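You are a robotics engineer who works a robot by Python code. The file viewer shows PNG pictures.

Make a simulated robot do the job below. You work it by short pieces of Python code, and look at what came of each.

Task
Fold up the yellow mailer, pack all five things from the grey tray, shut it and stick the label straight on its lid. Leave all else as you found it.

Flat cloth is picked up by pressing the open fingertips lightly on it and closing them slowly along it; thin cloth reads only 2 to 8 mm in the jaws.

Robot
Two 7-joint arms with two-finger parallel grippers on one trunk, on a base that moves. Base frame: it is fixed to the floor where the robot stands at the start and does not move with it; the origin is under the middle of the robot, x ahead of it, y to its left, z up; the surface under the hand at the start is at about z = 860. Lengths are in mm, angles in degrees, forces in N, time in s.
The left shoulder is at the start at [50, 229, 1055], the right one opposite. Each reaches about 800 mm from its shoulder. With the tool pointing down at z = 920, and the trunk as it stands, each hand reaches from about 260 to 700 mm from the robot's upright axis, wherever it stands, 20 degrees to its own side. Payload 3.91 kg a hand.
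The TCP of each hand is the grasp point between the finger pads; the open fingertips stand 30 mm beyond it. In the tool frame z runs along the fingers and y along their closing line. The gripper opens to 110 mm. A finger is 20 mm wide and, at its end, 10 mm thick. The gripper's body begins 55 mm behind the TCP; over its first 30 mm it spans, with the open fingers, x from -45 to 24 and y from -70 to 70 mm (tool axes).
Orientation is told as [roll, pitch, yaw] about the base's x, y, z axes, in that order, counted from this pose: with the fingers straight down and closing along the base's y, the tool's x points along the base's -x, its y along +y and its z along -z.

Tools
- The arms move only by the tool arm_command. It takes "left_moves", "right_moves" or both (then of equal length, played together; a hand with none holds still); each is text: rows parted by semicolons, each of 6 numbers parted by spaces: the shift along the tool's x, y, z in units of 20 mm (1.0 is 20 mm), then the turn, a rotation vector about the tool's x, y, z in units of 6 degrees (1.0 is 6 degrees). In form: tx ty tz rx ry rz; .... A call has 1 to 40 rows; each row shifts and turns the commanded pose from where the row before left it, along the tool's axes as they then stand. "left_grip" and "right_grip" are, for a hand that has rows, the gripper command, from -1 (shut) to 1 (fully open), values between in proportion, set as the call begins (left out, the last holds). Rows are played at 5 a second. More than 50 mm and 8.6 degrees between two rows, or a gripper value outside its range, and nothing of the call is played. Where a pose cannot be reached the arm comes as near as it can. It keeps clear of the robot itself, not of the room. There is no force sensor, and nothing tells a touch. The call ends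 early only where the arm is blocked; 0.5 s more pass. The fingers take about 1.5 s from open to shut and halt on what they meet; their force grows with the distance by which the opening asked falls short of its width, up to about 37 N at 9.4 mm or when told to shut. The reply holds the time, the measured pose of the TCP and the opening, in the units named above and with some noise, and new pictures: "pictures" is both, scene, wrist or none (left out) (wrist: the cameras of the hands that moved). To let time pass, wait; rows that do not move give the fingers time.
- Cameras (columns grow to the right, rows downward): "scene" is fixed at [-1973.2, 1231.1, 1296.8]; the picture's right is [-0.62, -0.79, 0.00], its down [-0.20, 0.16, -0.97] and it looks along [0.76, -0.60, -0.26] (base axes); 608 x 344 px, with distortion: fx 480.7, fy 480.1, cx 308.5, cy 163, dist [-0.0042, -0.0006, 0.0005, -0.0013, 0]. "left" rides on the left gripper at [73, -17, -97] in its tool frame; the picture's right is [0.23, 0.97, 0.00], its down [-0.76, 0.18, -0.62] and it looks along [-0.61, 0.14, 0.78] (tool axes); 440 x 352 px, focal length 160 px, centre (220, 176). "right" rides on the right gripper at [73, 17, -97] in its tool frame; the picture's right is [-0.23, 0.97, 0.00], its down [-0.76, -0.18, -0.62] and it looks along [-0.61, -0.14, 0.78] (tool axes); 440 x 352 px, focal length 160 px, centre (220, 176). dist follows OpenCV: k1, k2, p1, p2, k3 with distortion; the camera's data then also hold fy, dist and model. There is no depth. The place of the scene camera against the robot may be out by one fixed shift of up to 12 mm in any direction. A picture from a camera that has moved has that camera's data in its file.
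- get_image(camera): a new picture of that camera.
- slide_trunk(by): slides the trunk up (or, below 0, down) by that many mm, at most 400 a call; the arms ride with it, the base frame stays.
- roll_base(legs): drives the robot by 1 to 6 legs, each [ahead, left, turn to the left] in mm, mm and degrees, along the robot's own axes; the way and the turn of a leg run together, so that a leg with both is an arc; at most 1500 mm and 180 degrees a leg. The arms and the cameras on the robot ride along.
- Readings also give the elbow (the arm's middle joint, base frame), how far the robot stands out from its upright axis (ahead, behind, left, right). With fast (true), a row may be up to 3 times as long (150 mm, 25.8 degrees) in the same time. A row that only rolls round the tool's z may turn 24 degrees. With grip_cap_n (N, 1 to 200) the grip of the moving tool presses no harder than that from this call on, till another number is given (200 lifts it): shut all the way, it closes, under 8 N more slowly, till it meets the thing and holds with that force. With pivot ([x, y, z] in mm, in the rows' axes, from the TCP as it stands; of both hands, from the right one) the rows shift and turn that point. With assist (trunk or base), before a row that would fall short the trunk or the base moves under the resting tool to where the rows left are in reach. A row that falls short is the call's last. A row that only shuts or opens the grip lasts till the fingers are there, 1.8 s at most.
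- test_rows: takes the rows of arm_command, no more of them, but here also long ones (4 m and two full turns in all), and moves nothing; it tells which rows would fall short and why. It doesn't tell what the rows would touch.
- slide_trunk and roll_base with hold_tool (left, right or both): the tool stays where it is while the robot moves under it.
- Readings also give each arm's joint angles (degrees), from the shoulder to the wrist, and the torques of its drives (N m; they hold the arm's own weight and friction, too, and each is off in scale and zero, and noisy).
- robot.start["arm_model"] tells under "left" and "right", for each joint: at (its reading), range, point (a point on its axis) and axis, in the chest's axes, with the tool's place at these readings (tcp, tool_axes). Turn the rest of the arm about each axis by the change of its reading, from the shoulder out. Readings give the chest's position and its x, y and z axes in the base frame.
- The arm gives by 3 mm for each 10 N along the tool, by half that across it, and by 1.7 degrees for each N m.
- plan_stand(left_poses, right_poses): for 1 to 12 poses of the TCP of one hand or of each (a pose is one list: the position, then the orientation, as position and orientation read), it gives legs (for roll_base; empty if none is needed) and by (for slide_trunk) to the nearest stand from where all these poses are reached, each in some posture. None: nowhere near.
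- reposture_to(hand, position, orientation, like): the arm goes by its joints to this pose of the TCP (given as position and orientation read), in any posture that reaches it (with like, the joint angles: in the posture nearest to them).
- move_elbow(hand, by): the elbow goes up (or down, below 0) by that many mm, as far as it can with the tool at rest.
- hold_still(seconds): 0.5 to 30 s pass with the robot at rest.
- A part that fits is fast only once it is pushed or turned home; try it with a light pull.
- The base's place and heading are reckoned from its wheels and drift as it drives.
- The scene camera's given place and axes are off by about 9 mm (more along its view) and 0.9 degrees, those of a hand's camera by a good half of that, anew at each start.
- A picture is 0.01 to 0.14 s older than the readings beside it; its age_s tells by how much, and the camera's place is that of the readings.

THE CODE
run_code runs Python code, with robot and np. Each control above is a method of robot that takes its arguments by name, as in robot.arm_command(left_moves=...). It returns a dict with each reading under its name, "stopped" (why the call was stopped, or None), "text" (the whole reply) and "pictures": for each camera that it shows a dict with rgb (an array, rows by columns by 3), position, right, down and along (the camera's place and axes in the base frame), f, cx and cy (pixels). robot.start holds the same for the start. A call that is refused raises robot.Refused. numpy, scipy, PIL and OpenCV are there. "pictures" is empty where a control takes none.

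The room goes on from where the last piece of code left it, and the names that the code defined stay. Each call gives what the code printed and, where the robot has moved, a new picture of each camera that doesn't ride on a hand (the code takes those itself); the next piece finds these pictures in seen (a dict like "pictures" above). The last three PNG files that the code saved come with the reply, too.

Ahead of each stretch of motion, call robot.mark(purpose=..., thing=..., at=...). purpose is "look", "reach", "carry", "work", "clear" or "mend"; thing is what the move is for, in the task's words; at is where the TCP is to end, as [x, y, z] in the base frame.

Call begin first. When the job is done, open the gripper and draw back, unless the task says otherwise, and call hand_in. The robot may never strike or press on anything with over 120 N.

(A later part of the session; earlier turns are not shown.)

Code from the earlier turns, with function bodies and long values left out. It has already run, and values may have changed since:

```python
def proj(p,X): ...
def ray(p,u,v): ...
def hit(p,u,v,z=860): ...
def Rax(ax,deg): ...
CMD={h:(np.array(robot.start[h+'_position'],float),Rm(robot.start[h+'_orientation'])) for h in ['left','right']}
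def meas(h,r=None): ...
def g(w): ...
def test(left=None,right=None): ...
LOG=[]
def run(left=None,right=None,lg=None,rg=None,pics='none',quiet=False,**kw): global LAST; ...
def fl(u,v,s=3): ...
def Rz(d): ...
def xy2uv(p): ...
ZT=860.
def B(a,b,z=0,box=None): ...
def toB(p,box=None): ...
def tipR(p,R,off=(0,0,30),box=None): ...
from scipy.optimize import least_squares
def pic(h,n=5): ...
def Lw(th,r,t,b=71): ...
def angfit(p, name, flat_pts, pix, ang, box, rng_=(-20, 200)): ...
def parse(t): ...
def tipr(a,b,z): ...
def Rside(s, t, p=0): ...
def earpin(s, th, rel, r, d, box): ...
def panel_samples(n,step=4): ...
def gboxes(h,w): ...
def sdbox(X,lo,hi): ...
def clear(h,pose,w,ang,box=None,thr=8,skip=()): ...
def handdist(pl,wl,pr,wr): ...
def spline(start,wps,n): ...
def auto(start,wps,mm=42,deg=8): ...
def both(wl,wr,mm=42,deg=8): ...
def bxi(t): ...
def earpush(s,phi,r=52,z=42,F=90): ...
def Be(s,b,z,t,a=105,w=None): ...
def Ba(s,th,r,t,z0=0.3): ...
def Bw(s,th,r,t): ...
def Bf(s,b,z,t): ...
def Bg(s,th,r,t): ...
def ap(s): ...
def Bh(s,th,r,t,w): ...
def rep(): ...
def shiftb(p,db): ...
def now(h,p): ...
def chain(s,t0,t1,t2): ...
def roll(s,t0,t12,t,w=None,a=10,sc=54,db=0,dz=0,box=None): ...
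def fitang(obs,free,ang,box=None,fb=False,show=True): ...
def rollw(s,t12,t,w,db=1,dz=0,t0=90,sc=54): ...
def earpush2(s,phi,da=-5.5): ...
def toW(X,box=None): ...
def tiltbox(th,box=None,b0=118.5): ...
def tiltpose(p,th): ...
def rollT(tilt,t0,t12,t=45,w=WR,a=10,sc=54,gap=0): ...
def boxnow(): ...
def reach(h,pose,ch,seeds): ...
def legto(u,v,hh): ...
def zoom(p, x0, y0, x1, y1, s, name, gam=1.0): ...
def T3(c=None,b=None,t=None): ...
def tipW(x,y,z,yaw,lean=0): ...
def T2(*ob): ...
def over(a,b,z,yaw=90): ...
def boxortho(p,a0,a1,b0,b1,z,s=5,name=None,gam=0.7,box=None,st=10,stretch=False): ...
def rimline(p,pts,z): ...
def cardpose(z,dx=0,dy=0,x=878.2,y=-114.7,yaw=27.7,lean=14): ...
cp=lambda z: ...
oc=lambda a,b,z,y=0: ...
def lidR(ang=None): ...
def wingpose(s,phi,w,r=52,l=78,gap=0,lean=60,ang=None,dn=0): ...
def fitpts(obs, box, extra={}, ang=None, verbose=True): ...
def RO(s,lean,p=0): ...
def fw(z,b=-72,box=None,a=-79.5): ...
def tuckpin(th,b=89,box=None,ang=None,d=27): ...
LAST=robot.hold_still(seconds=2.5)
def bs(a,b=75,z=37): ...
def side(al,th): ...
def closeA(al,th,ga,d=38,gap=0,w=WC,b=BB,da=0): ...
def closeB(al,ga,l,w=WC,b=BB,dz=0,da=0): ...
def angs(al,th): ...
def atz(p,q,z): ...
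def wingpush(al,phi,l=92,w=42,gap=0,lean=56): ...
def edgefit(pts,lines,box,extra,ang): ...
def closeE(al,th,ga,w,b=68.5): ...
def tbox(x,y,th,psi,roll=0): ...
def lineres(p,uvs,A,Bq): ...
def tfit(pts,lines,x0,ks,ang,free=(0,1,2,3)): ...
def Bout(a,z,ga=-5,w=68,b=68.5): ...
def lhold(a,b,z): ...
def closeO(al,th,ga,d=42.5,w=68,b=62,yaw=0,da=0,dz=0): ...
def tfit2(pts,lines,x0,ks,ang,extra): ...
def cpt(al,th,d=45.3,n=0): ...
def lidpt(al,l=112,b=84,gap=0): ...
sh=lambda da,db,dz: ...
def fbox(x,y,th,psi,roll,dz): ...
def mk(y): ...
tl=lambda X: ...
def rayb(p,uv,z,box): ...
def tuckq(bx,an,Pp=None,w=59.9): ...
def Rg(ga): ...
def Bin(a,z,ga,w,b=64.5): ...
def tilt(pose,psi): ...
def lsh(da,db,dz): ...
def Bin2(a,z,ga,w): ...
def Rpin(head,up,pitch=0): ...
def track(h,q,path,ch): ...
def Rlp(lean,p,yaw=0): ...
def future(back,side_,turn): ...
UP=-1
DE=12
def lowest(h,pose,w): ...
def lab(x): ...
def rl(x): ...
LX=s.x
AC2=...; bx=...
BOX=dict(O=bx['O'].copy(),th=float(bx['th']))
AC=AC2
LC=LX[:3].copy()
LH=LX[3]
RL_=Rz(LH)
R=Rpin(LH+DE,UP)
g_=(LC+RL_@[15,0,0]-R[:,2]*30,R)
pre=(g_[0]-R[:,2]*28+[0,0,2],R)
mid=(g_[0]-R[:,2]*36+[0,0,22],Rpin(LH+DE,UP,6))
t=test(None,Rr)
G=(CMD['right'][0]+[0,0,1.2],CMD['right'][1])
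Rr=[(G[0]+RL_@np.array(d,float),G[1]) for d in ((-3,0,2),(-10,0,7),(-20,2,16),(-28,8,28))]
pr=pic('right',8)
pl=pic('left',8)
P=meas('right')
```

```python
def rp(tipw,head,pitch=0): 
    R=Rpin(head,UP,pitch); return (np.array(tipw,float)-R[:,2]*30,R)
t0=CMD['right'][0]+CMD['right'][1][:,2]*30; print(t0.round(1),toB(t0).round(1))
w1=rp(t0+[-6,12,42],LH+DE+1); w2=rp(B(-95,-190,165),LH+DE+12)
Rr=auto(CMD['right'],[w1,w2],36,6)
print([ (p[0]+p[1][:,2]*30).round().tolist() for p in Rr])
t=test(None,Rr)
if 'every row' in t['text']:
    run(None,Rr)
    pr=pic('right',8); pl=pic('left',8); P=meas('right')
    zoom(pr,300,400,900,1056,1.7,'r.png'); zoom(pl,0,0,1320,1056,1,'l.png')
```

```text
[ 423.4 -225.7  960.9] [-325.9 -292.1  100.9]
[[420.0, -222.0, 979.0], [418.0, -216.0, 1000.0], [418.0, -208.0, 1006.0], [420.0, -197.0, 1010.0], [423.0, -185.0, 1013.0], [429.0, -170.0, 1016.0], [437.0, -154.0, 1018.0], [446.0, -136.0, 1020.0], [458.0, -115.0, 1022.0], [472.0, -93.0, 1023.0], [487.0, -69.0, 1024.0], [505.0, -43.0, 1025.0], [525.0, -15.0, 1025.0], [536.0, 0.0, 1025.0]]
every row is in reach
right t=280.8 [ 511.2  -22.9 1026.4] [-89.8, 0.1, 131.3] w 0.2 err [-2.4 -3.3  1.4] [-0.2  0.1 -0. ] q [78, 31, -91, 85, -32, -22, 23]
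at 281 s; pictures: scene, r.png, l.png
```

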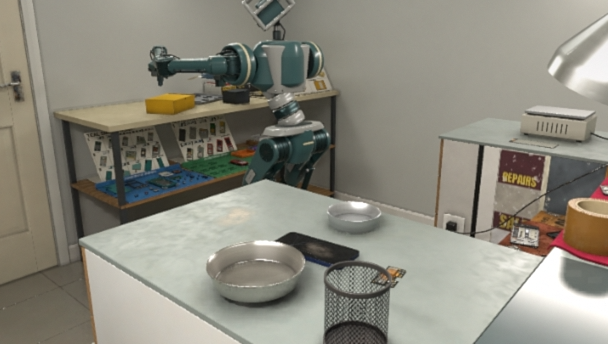

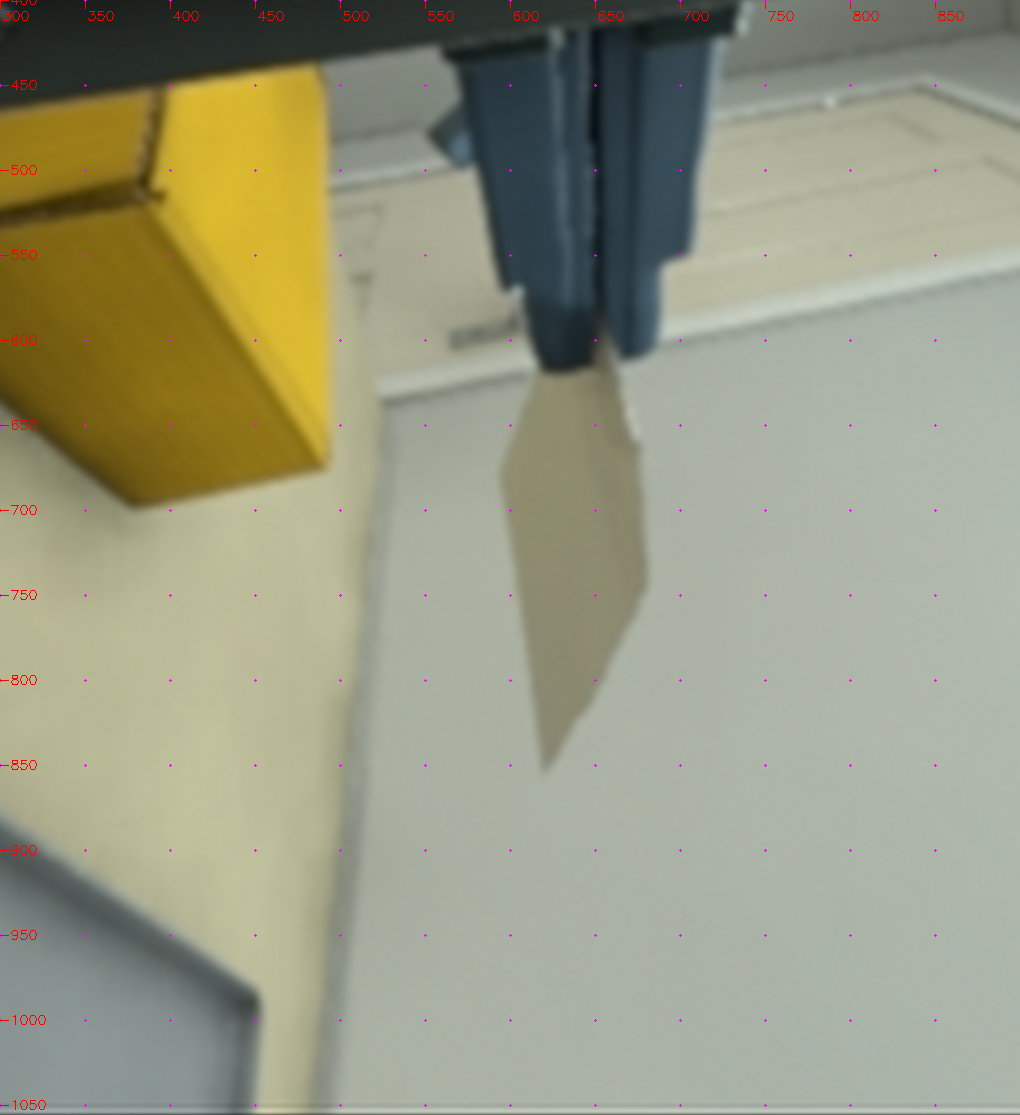

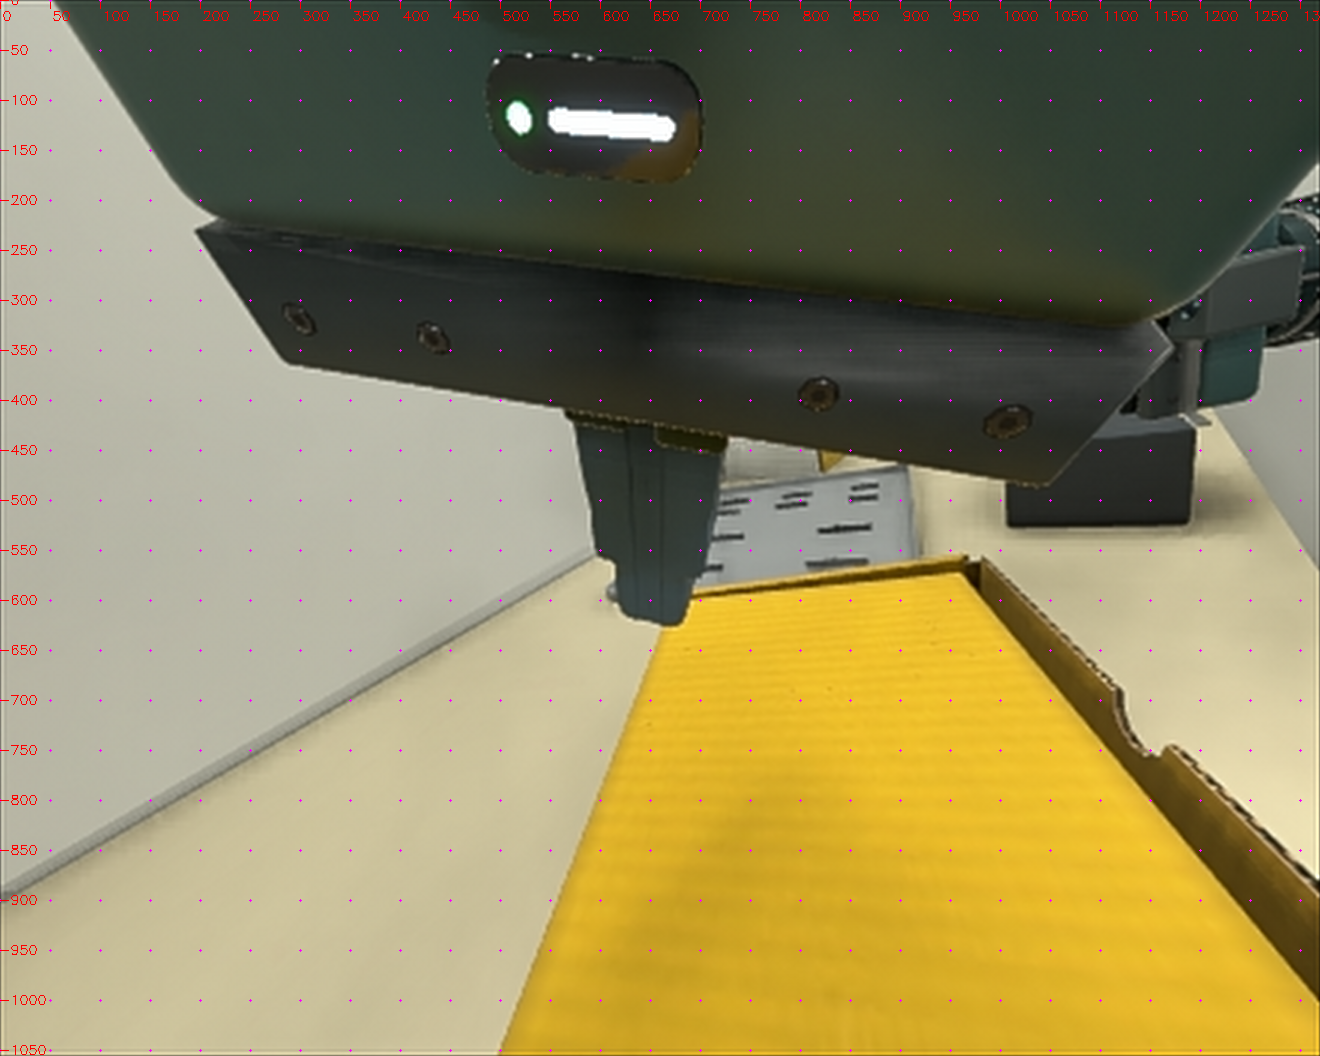

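```python
RHL=Rpin(DE,UP)   # hand axes in the label frame
def labframe(Pp): 
    R=Pp[1]@RHL.T; return Pp[0]+Pp[1][:,2]*30-R@np.array([14.9,-0.6,0]),R
o_,R_=labframe(P)
def lp_(uv,y_):
    d=R_.T@ray(pr,*fl(*uv)); c=R_.T@(pr['position']-o_); return (c+d*(y_-c[1])/d[1]).round(1)
for uv in ((675,662),(678,700),(681,745),(666,780),(650,812),(620,856)): print(uv,lp_(uv,-39))
for uv in ((594,680),(615,622)): print(uv,lp_(uv,39))
zoom(pr,560,560,720,880,3.5,'r.png',0.9)
```

```text
(675, 662) [ -1.7 -39.   -0.8]
(678, 700) [ 14.1 -39.   -0.5]
(681, 745) [ 37.1 -39.   -0.3]
(666, 780) [ 56.2 -39.   -5.4]
(650, 812) [ 76.3 -39.  -11.6]
(620, 856) [107.9 -39.  -24.8]
(594, 680) [112.9  39.  -25.5]
(615, 622) [ 73.5  39.  -10.6]
at 281 s; pictures: r.png
```

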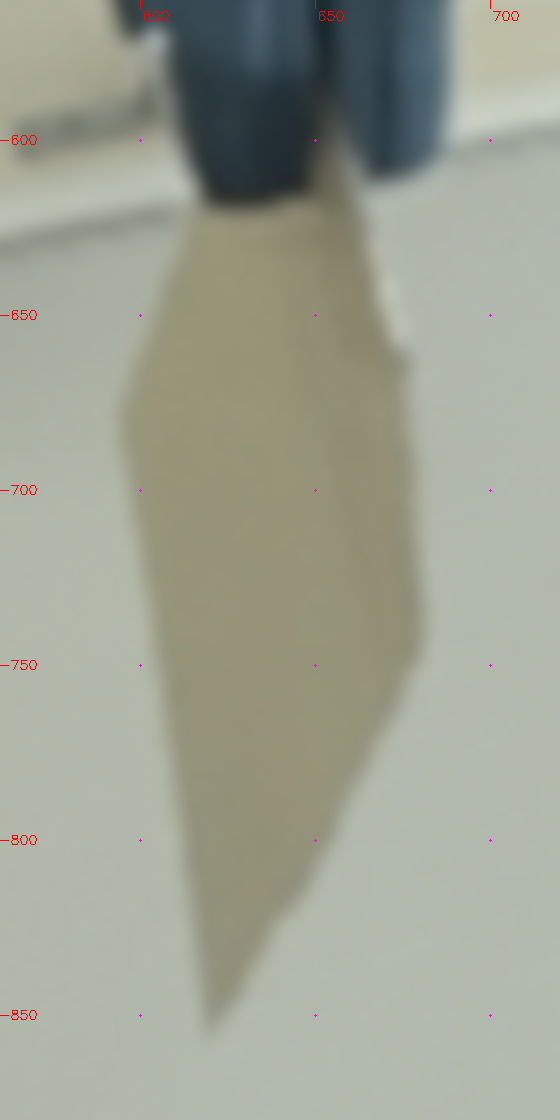

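```python
def labpose(a,b,z,yaw=0,pitch=0):
    R=Rz(BOX['th']+yaw)@Rax([0,1,0],pitch+1e-9); Rh=R@RHL
    return (B(a,b,z)+R@np.array([14.9,-0.6,0])-Rh[:,2]*30,Rh)
Rr=auto(CMD['right'],[labpose(-66,-85,140,-4),labpose(-48.5,-18,110)],32,5)
print([round(handdist(CMD['left'],0,p,0)) for p in Rr],[clear('right',p,0,AC,thr=15) for p in Rr])
for p in Rr:
    o_,R_=labframe(p); print(toB(o_).round(),toB(o_+R_@[110,39,-25]).round())
t=test(None,Rr)
if 'every row' in t['text']:
    robot.mark(purpose='carry',thing='label',at=labpose(-50,-18,88,0,5)[0].round().tolist())
    run(None,Rr)
    pr=pic('right',8); pl=pic('left',10); P=meas('right')
    zoom(pr,400,400,900,950,2,'r.png'); zoom(pl,560,380,1320,1000,1.7,'l.png')
```

```text
[178, 150, 125, 102, 86, 76, 71] [[], [], [], [], [], [], []]
[-100. -167.  162.] [  15. -146.  137.]
[ -87. -140.  156.] [  27. -116.  131.]
[ -76. -113.  149.] [ 37. -85. 124.]
[-66. -86. 140.] [ 46. -54. 115.]
[-58. -59. 130.] [ 54. -24. 105.]
[-51. -31. 117.] [59.  6. 92.]
[-48. -18. 110.] [61. 21. 85.]
every row is in reach
right t=282.6 [454.1 147.  969. ] [-90.0, -0.2, 141.4] w 0.2 err [-1.4 -0.9 -1. ] [ 0.1  0.2 -0.2] q [68, 7, -88, 68, -45, -19, 27]
at 283 s; pictures: scene, r.png, l.png
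```

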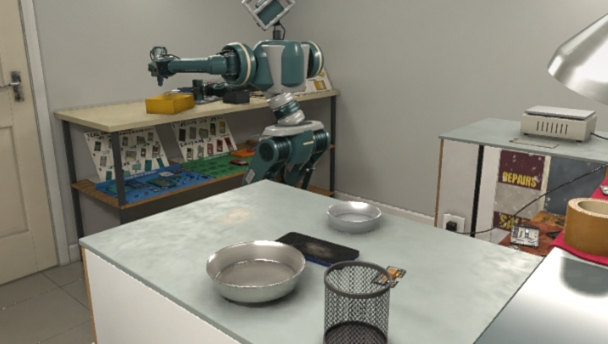

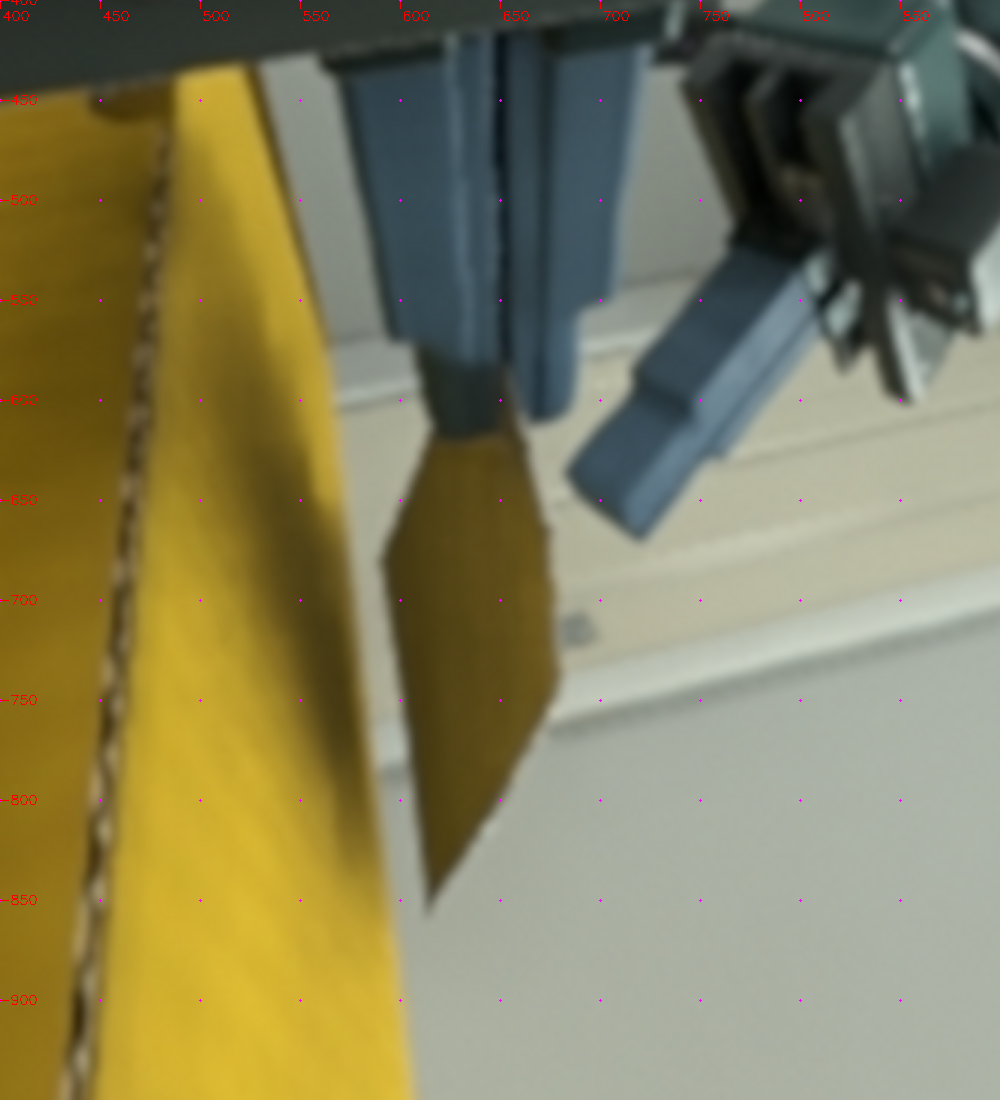

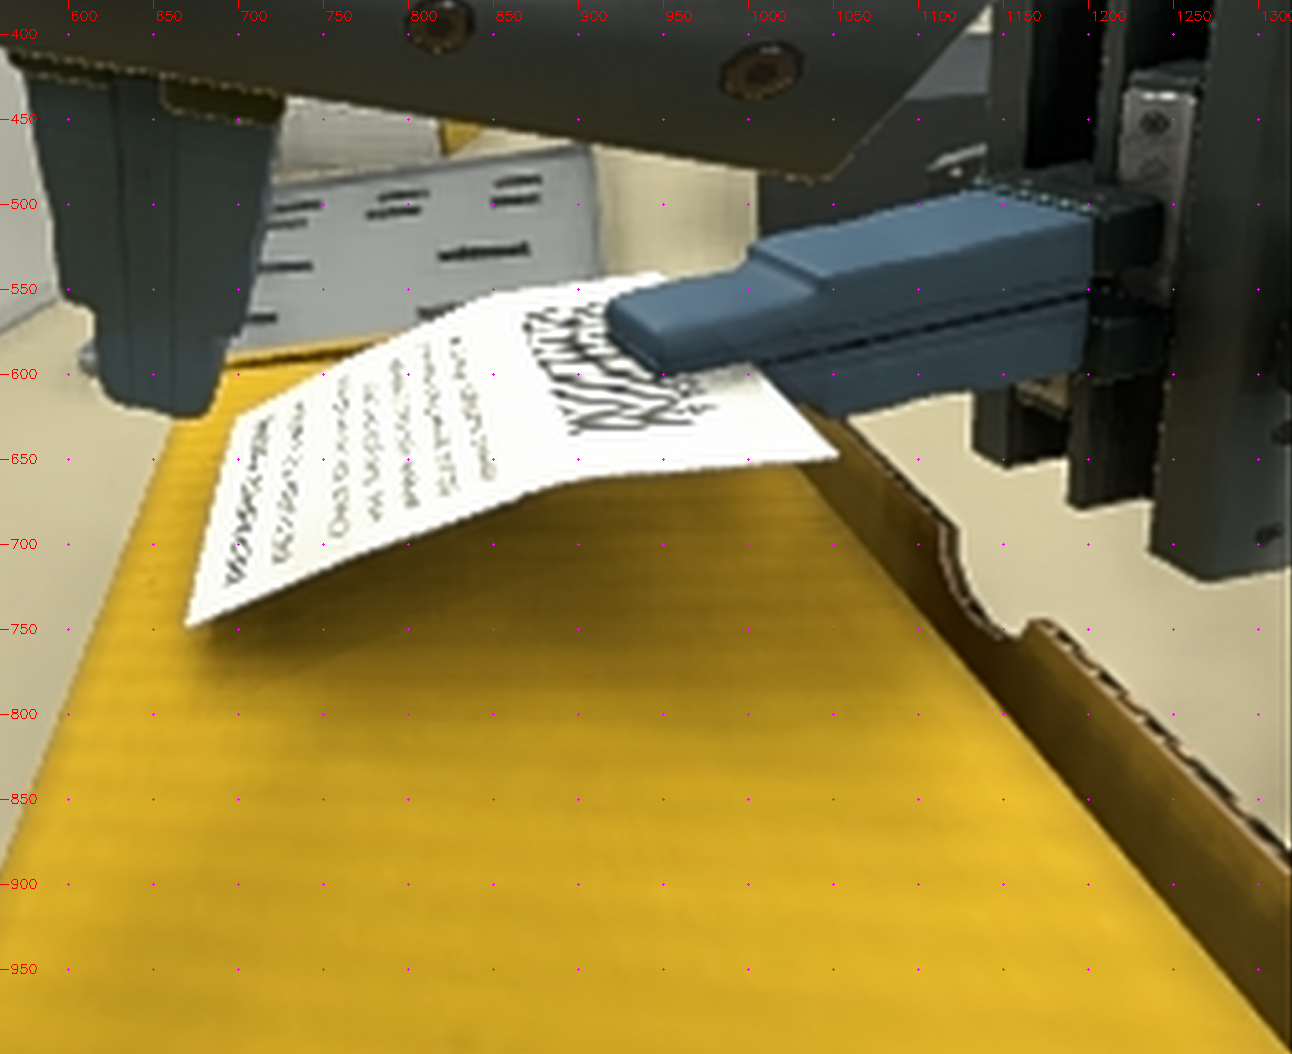

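```python
def labpts(x):
    a,b,z,yaw,b2,b3,W,L=x[:8]; s=L/3; R=Rz(yaw); r=np.radians
    pr_=[np.zeros(3),np.array([s,0,0])]; pr_.append(pr_[1]+s*np.array([np.cos(r(b2)),0,-np.sin(r(b2))])); pr_.append(pr_[2]+s*np.array([np.cos(r(b3)),0,-np.sin(r(b3))]))
    return {(i,sd):toW(np.array([a,b,z])+R@(p+[0,sg*W/2,0])) for i,p in enumerate(pr_) for sd,sg in (('l',1),('r',-1))}
obsL=[((0,'l'),(1054,649)),((0,'r'),(949,540)),((3,'r'),(700,625)),((3,'l'),(669,750)),((1,'r'),(848,553))]
obsR=[((0,'r'),(675,665)),((3,'r'),(614,858)),((3,'l'),(591,678))]
o_,R_=labframe(P); q=toB(o_); print('by the hand',q.round(1),round(np.degrees(np.arctan2(R_[1,0],R_[0,0]))-BOX['th'],2))
for use in ('L','LR'):
    def rr(x):
        c=labpts(x); o=[proj(pl,c[k])[0]-fl(*uv) for k,uv in obsL]+[lineres(pl,[(920,660),(1020,651)],c[0,'l'],c[1,'l']),lineres(pl,[(850,676)],c[1,'l'],c[2,'l']),lineres(pl,[(720,727)],c[2,'l'],c[3,'l'])]
        if use=='LR': o+=[proj(pr,c[k])[0]-fl(*uv) for k,uv in obsR]
        return np.concatenate(o+[[(x[2]-q[2])*0.5,(x[6]-78)*0.5,(x[7]-116)*0.3]])
    s=least_squares(rr,[*q,0,16,22,78,116]); c=labpts(s.x); print(use,s.x.round(1),s.fun.round(1)); print('  far',toB(c[3,'l']).round(1),toB(c[3,'r']).round(1))
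# the lid as the right camera sees it
for uv in ((568,640),(590,790),(605,940)): print('lid back edge',toB(hit(pr,*fl(*uv),ZT+73)).round(1))
for uv in ((478,520),(456,740),(437,930)): print('front wall top',toB(hit(pr,*fl(*uv),ZT+71.5)).round(1))
```

```text
by the hand [-50.1 -17.9 109. ] -0.23
L [-5.400e+01 -2.310e+01  1.072e+02 -1.000e-01  1.780e+01  2.390e+01
  7.690e+01  1.141e+02] [ 0.1 -0.  -0.   1.   0.2 -0.3  0.  -0.  -0.1  0.4  0.   0.3  0.2 -0.2
 -0.9 -0.5 -0.6]
  far [55.1 15.2 80.2] [ 55.  -61.7  80.2]
LR [-5.330e+01 -2.120e+01  1.083e+02  1.000e-01  1.780e+01  2.270e+01
  7.610e+01  1.124e+02] [-0.1  0.   0.1  1.   0.5  0.1  0.3  0.4 -0.1  0.4  0.1  0.3  0.3 -0.3
  0.2  0.1  0.2 -0.2  0.8  0.5 -0.4 -1.  -1.1]
  far [54.4 17.  82.4] [ 54.5 -59.   82.4]
lid back edge [69.7 53.5 73. ]
lid back edge [ 98.2 -15.1  73. ]
lid back edge [ 90.1 -73.3  73. ]
front wall top [-78.1 -27.5  71.5]
front wall top [-78.1 -79.8  71.5]
front wall top [ -78.1 -101.6   71.5]
at 283 s; pictures: none, as the robot has not moved
```

```python
RP=Rlp(30,22)
cn=min(([x,y_,30] for x in (-10,10) for y_ in (-10,10)),key=lambda c:(RP@np.array(c))[2]); print(cn)
def lpress(a,b,z,R=None): return tipR((a,b,z),RP if R is None else R,cn)
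lidz=lambda a:73.1+(a-78)*np.tan(np.radians(1.9))
print(toB(CMD['left'][0]+CMD['left'][1]@np.array(cn)).round(1))
Rr=[labpose(-44.5,-15.5,107),labpose(-42.5,-14.5,103),labpose(-42.5,-14.5,99.5,0,0.5),labpose(-43,-14.5,96,0,2),labpose(-43.8,-14.5,92.5,0,3.7),labpose(-44.3,-14.5,90,0,5)]
Ll=[lpress(41,14,125),lpress(41,5,119),lpress(41,-5,111),lpress(42,-12,102),lpress(42,-16,93),lpress(42,-18,85),lpress(42,-18,78),lpress(42,-18,73),lpress(42,-18,lidz(42)-2.5)]
Rall=Rr+[Rr[-1]]*3
print([round(handdist(q,0,p,0)) for q,p in zip(Ll,Rall)],clear('right',Rr[-1],0,AC,thr=8),clear('left',Ll[-1],0,AC,thr=8))
t=test(Ll,Rall)
if 'every row' in t['text']:
    robot.mark(purpose='work',thing='label on the lid',at=Ll[-1][0].round().tolist())
    run(Ll,Rall)
    pr=pic('right',8); pl=pic('left',10); P=meas('right'); Pl=meas('left')
    print(toB(Pl[0]+Pl[1]@np.array(cn)).round(1),LAST['left_joint torques'])
    zoom(pr,450,400,850,950,2,'r.png'); zoom(pl,500,300,1320,900,1.6,'l.png')
```

```text
[10, -10, 30]
[ 40.7  18.7 126.6]
[67, 63, 59, 52, 45, 39, 33, 28, 25] [('F', 'f+1', 7.3)] [('lid', 'f+0', 2.5), ('lid', 'f-0', -0.3)]
every row is in reach
left t=284.7 [527.  224.7 964. ] [24.8, -27.8, -62.4] w 0.1 err [0.9 1.3 2.1] [-0.2  0.1  0.1] q [82, 30, -77, 58, 78, -57, -36]
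right t=284.7 [458.3 153.2 951. ] [-85.1, -1.2, 141.3] w 0.2 err [ 1.8 -0.1 -0.3] [ 0.1  0.1 -0.3] q [71, 5, -93, 66, -36, -18, 24]
[ 43.4 -17.7  71.5] [15.87, -0.58, 5.87, 1.26, 0.04, 0.29, 0.03]
at 285 s; pictures: scene, r.png, l.png
```

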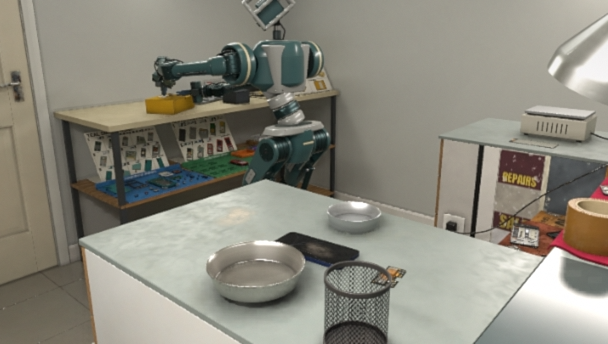

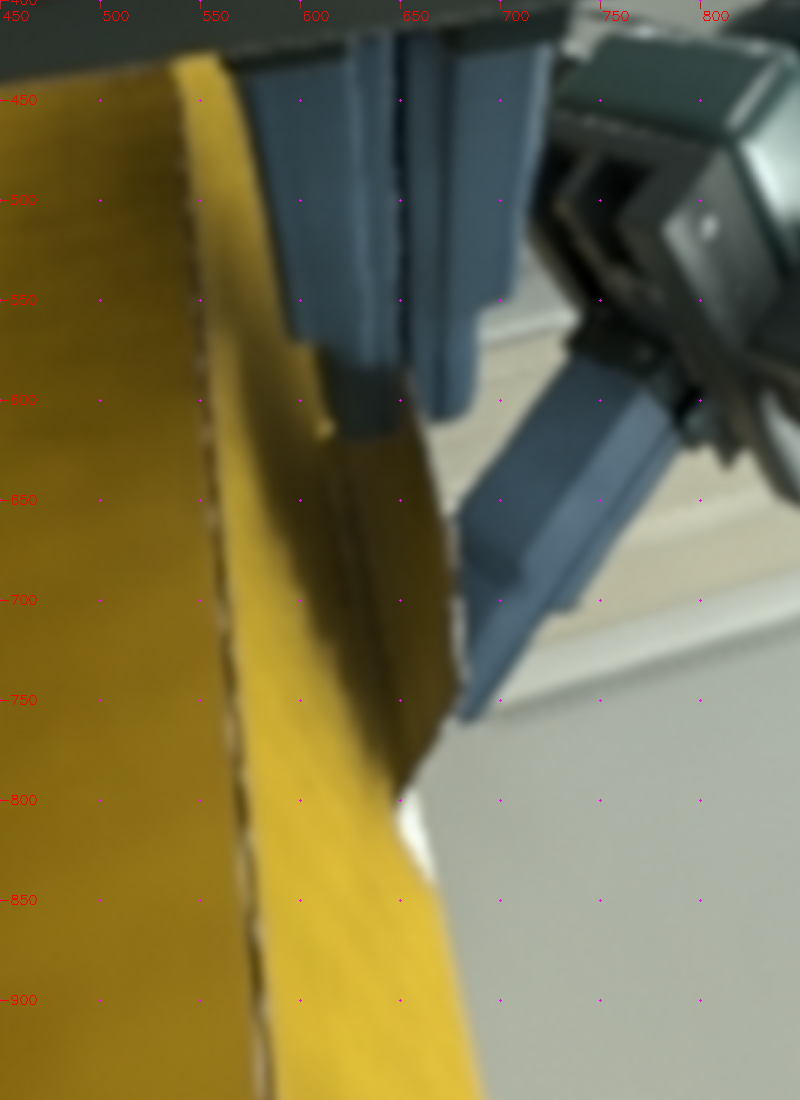

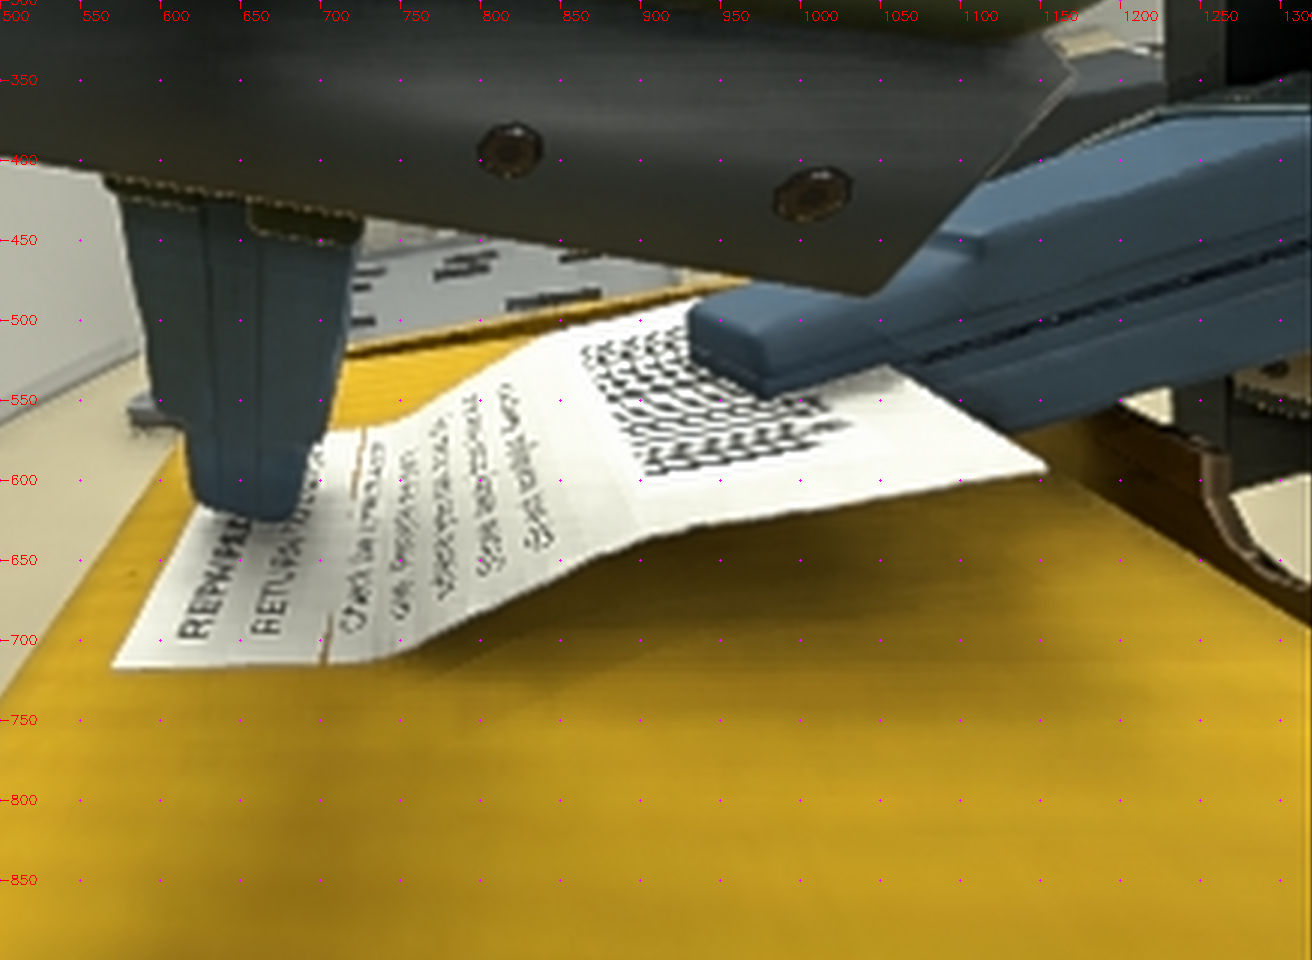

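```python
def onlid(p,uv):
    X=toB(hit(p,*fl(*uv),ZT+72))
    for _ in range(3): X=toB(hit(p,*fl(*uv),ZT+lidz(X[0])))
    return X.round(1)
for nm,uvs in (('far edge',[(569,717),(596,670),(623,621)]),('left edge',[(600,716.5),(660,716),(720,715)]),('lid back',[(611,478),(555,607),(501,733)]),('lid right',[(720,524),(830,505),(950,484)]),('lid front',[(1165,598),(1318,690)])):
    print(nm,[onlid(pl,uv).tolist() for uv in uvs])
print(LOG[-2][:330])
```

```text
far edge [[65.3, 15.1, 72.7], [64.8, -3.0, 72.7], [64.4, -28.5, 72.6]]
left edge [[57.2, 15.3, 72.4], [42.4, 15.9, 71.9], [28.7, 16.2, 71.5]]
lid back [[144.5, -263.9, 75.3], [95.6, -43.5, 73.7], [81.4, 19.7, 73.2]]
lid right [[40.3, -110.0, 71.9], [-8.7, -114.2, 70.2], [-57.8, -118.7, 68.6]]
lid front [[-68.6, -15.9, 68.2], [-69.6, 15.4, 68.2]]
clock: 282.6
left_position: [500.8, 249.6, 1018.9]
left_orientation: [24.7, -27.6, -62.4]
left_width: 0.1
left_joint angles: [86.6, 37.4, -76.3, 65.5, 80.6, -63.1, -35.1]
left_joint torques: [17.4, -0.35, 6.7, 1.44, 0.1, 0.41, -0.01]
left_elbow: [109.9, 371.3, 1127.8]
right_position: [454.1, 147.0, 969.0]
right_orientation: [-90
at 285 s; pictures: none, as the robot has not moved
```

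```python
P0=CMD['right']; zt=P0[1][:,2]; sh=lambda d,dz,db=0:(P0[0]-zt*d+[0,0,dz]+Rz(BOX['th'])@[0,db,0],P0[1])
Rr=[sh(0,2),sh(5,2.5),sh(14,2.5),sh(26,2.5),sh(45,2,-5),sh(68,1,-16),sh(86,0,-28),sh(94,0,-34)]
Ll=[lpress(42,-18,lidz(42)-4.5)]*len(Rr)
print([round(handdist(lpress(a,-18,66),0,Rr[-1],6)) for a in (4,-32)],[clear('right',p,6,AC,thr=4) for p in Rr])
t=test(Ll,Rr)
if 'every row' in t['text']:
    robot.mark(purpose='clear',thing='label',at=Rr[-1][0].round().tolist())
    run(Ll,Rr,rg=6)
    pr=pic('right',8); pl=pic('left',10); P=meas('right'); Pl=meas('left')
    print(toB(Pl[0]+Pl[1]@np.array(cn)).round(1),LAST['left_joint torques'])
    zoom(pr,450,400,850,950,2,'r.png'); zoom(pl,500,300,1320,900,1.6,'l.png')
```

```text
[56, 45] [[], [], [], [], [], [], [], []]
every row is in reach
left t=287.3 [527.2 224.3 963.7] [25.0, -27.9, -62.5] w 0.1 err [1.1 0.9 3.8] [-0.3 -0.1  0.1] q [82, 30, -77, 58, 78, -57, -36]
right t=287.3 [420.3  53.3 959. ] [-85.1, -1.2, 141.4] w 6.3 err [ 0.2 -0.3 -0.3] [ 0.1  0.1 -0.2] q [73, 26, -96, 92, -33, -25, 22]
[ 43.4 -18.2  71.3] [14.77, -0.78, 4.67, 1.65, 0.12, -0.03, 0.02]
at 287 s; pictures: scene, r.png, l.png
```

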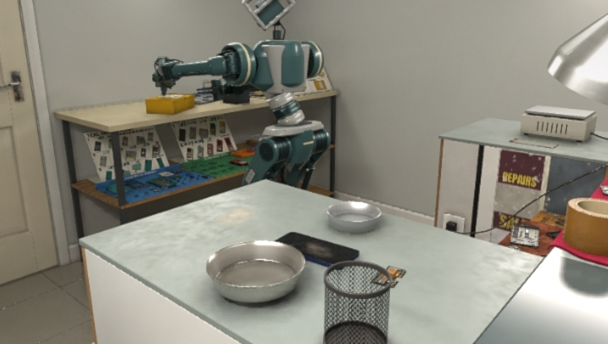

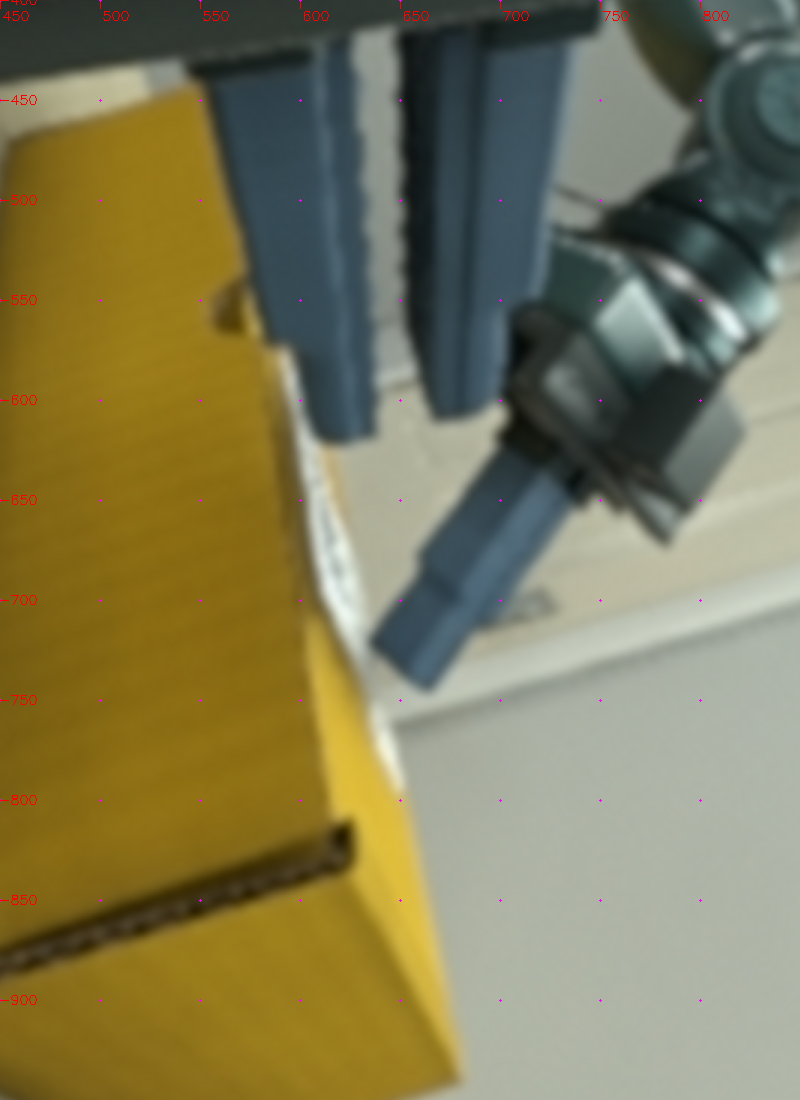

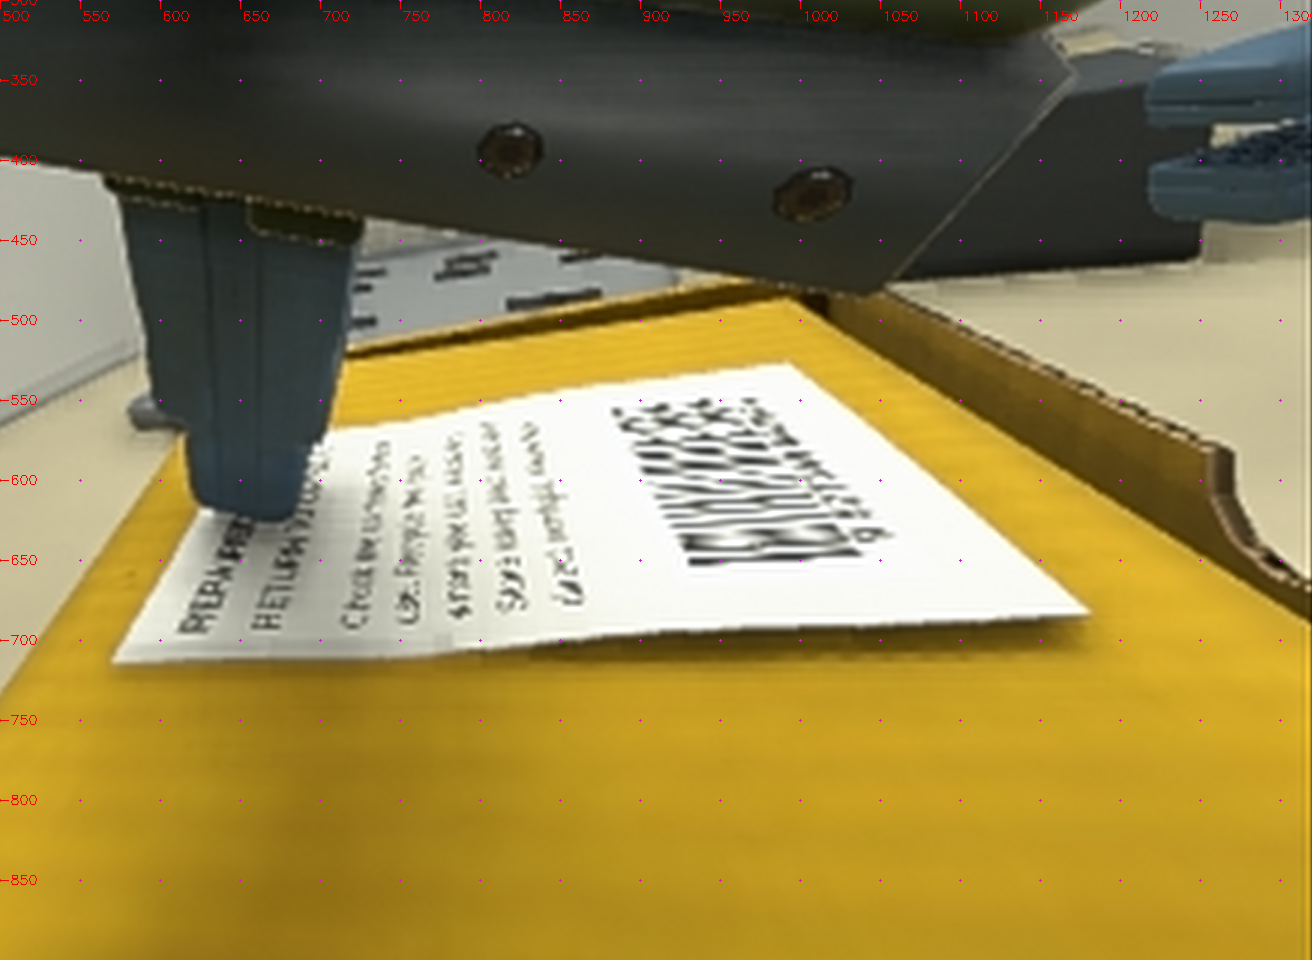

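```python
Ll=[lpress(41,-18,76),lpress(30,-19,82),lpress(14,-20,81),lpress(7,-20,74),lpress(7,-20,68),lpress(7,-20,65),lpress(7,-20,65)]
robot.mark(purpose='work',thing='label on the lid',at=Ll[-1][0].round().tolist())
run(Ll,None)
pl=pic('left',10); Pl=meas('left')
print(toB(Pl[0]+Pl[1]@np.array(cn)).round(1),LAST['left_joint torques'])
zoom(pl,380,380,1200,900,1.6,'l.png')
```

```text
left t=288.8 [500.9 199.2 962.2] [24.8, -28.0, -62.4] w 0.1 err [ 0.5 -0.4  4.7] [-0.4 -0.   0.1] q [81, 34, -78, 69, 73, -58, -27]
[  7.  -20.8  69.8] [13.01, 0.15, 4.97, 0.75, 0.03, -0.1, -0.02]
at 289 s; pictures: scene, l.png
```

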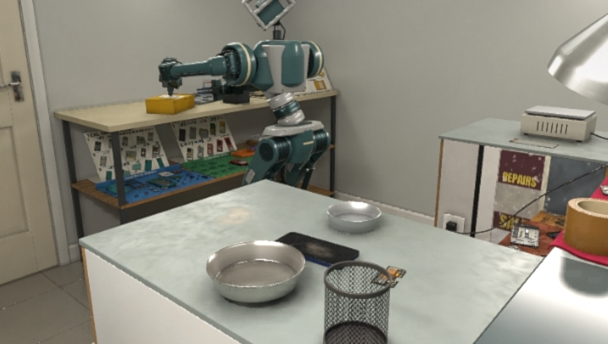

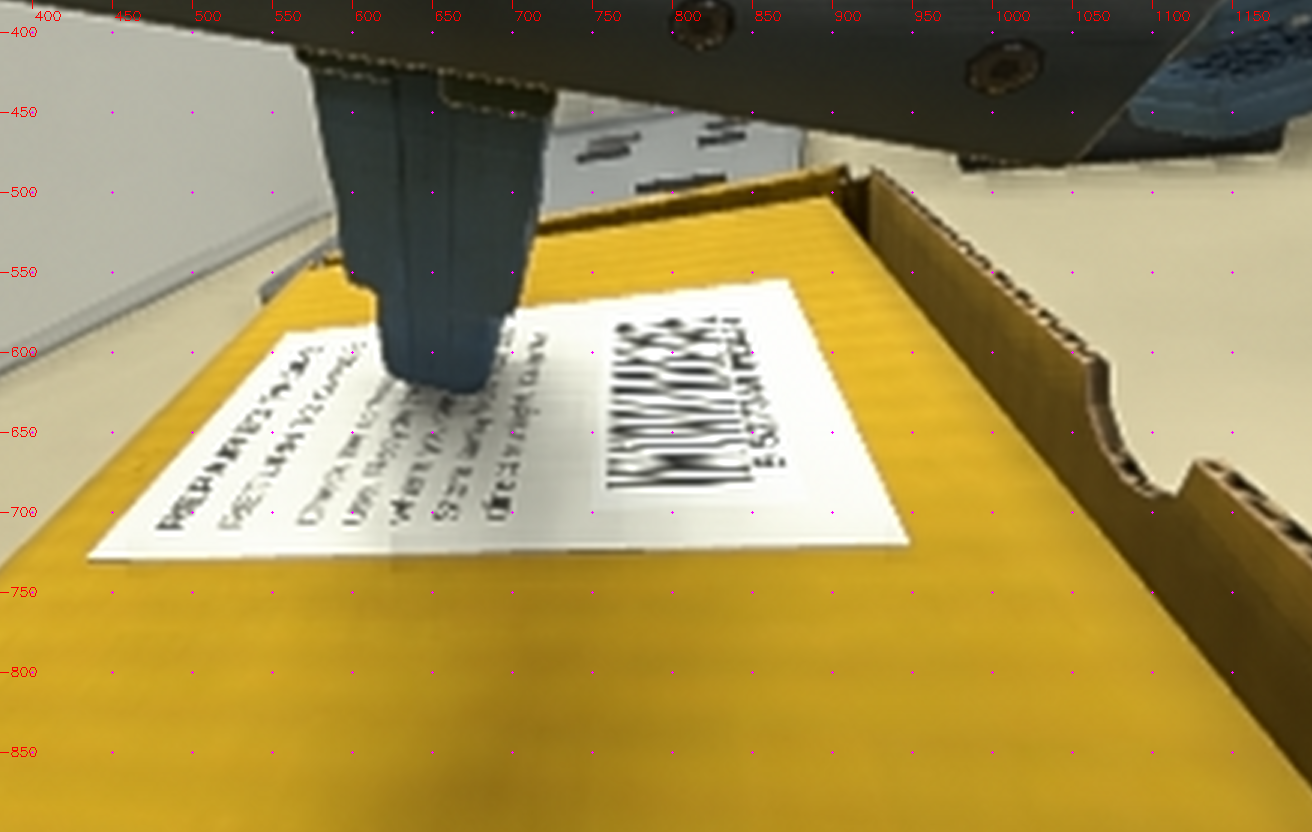

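```python
Ll=[lpress(6,-20,74),lpress(-5,-20,80),lpress(-22,-21,79),lpress(-30,-21,72),lpress(-30,-21,66.5),lpress(-30,-21,63.3),lpress(-30,-21,63.3)]
robot.mark(purpose='work',thing='label on the lid',at=Ll[-1][0].round().tolist())
run(Ll,None)
Pl=meas('left'); print(toB(Pl[0]+Pl[1]@np.array(cn)).round(1),LAST['left_joint torques'])
plp=pic('left',10)
Ll=[lpress(-30,-20,72),lpress(-28,-14,88),lpress(-25,-2,110),lpress(-23,12,132),lpress(-22,20,145)]
print([round(handdist(q,0,CMD['right'],6)) for q in Ll])
robot.mark(purpose='clear',thing='label on the lid',at=Ll[-1][0].round().tolist())
run(Ll,None)
pl=pic('left',12); pr=pic('right',10)
zoom(plp,300,420,1120,900,1.6,'l0.png'); zoom(pl,300,480,1200,1056,1.5,'l.png'); zoom(pr,450,400,850,950,2,'r.png')
```

```text
left t=290.3 [474.  175.3 962.4] [25.2, -27.9, -62.3] w 0.1 err [1.5 0.1 6.6] [-0.2 -0.3  0.4] q [82, 37, -80, 80, 70, -58, -17]
[-28.7 -22.   70. ] [11.58, -1.98, 4.64, 1.88, 0.41, 0.05, 0.02]
[48, 63, 88, 107, 116]
left t=291.9 [ 454.5  214.5 1039.2] [24.8, -27.8, -62.4] w 0.1 err [1.9 2.6 1.7] [-0.2  0.1  0.1] q [89, 43, -77, 83, 78, -66, -22]
at 292 s; pictures: scene, l0.png, l.png, r.png
```

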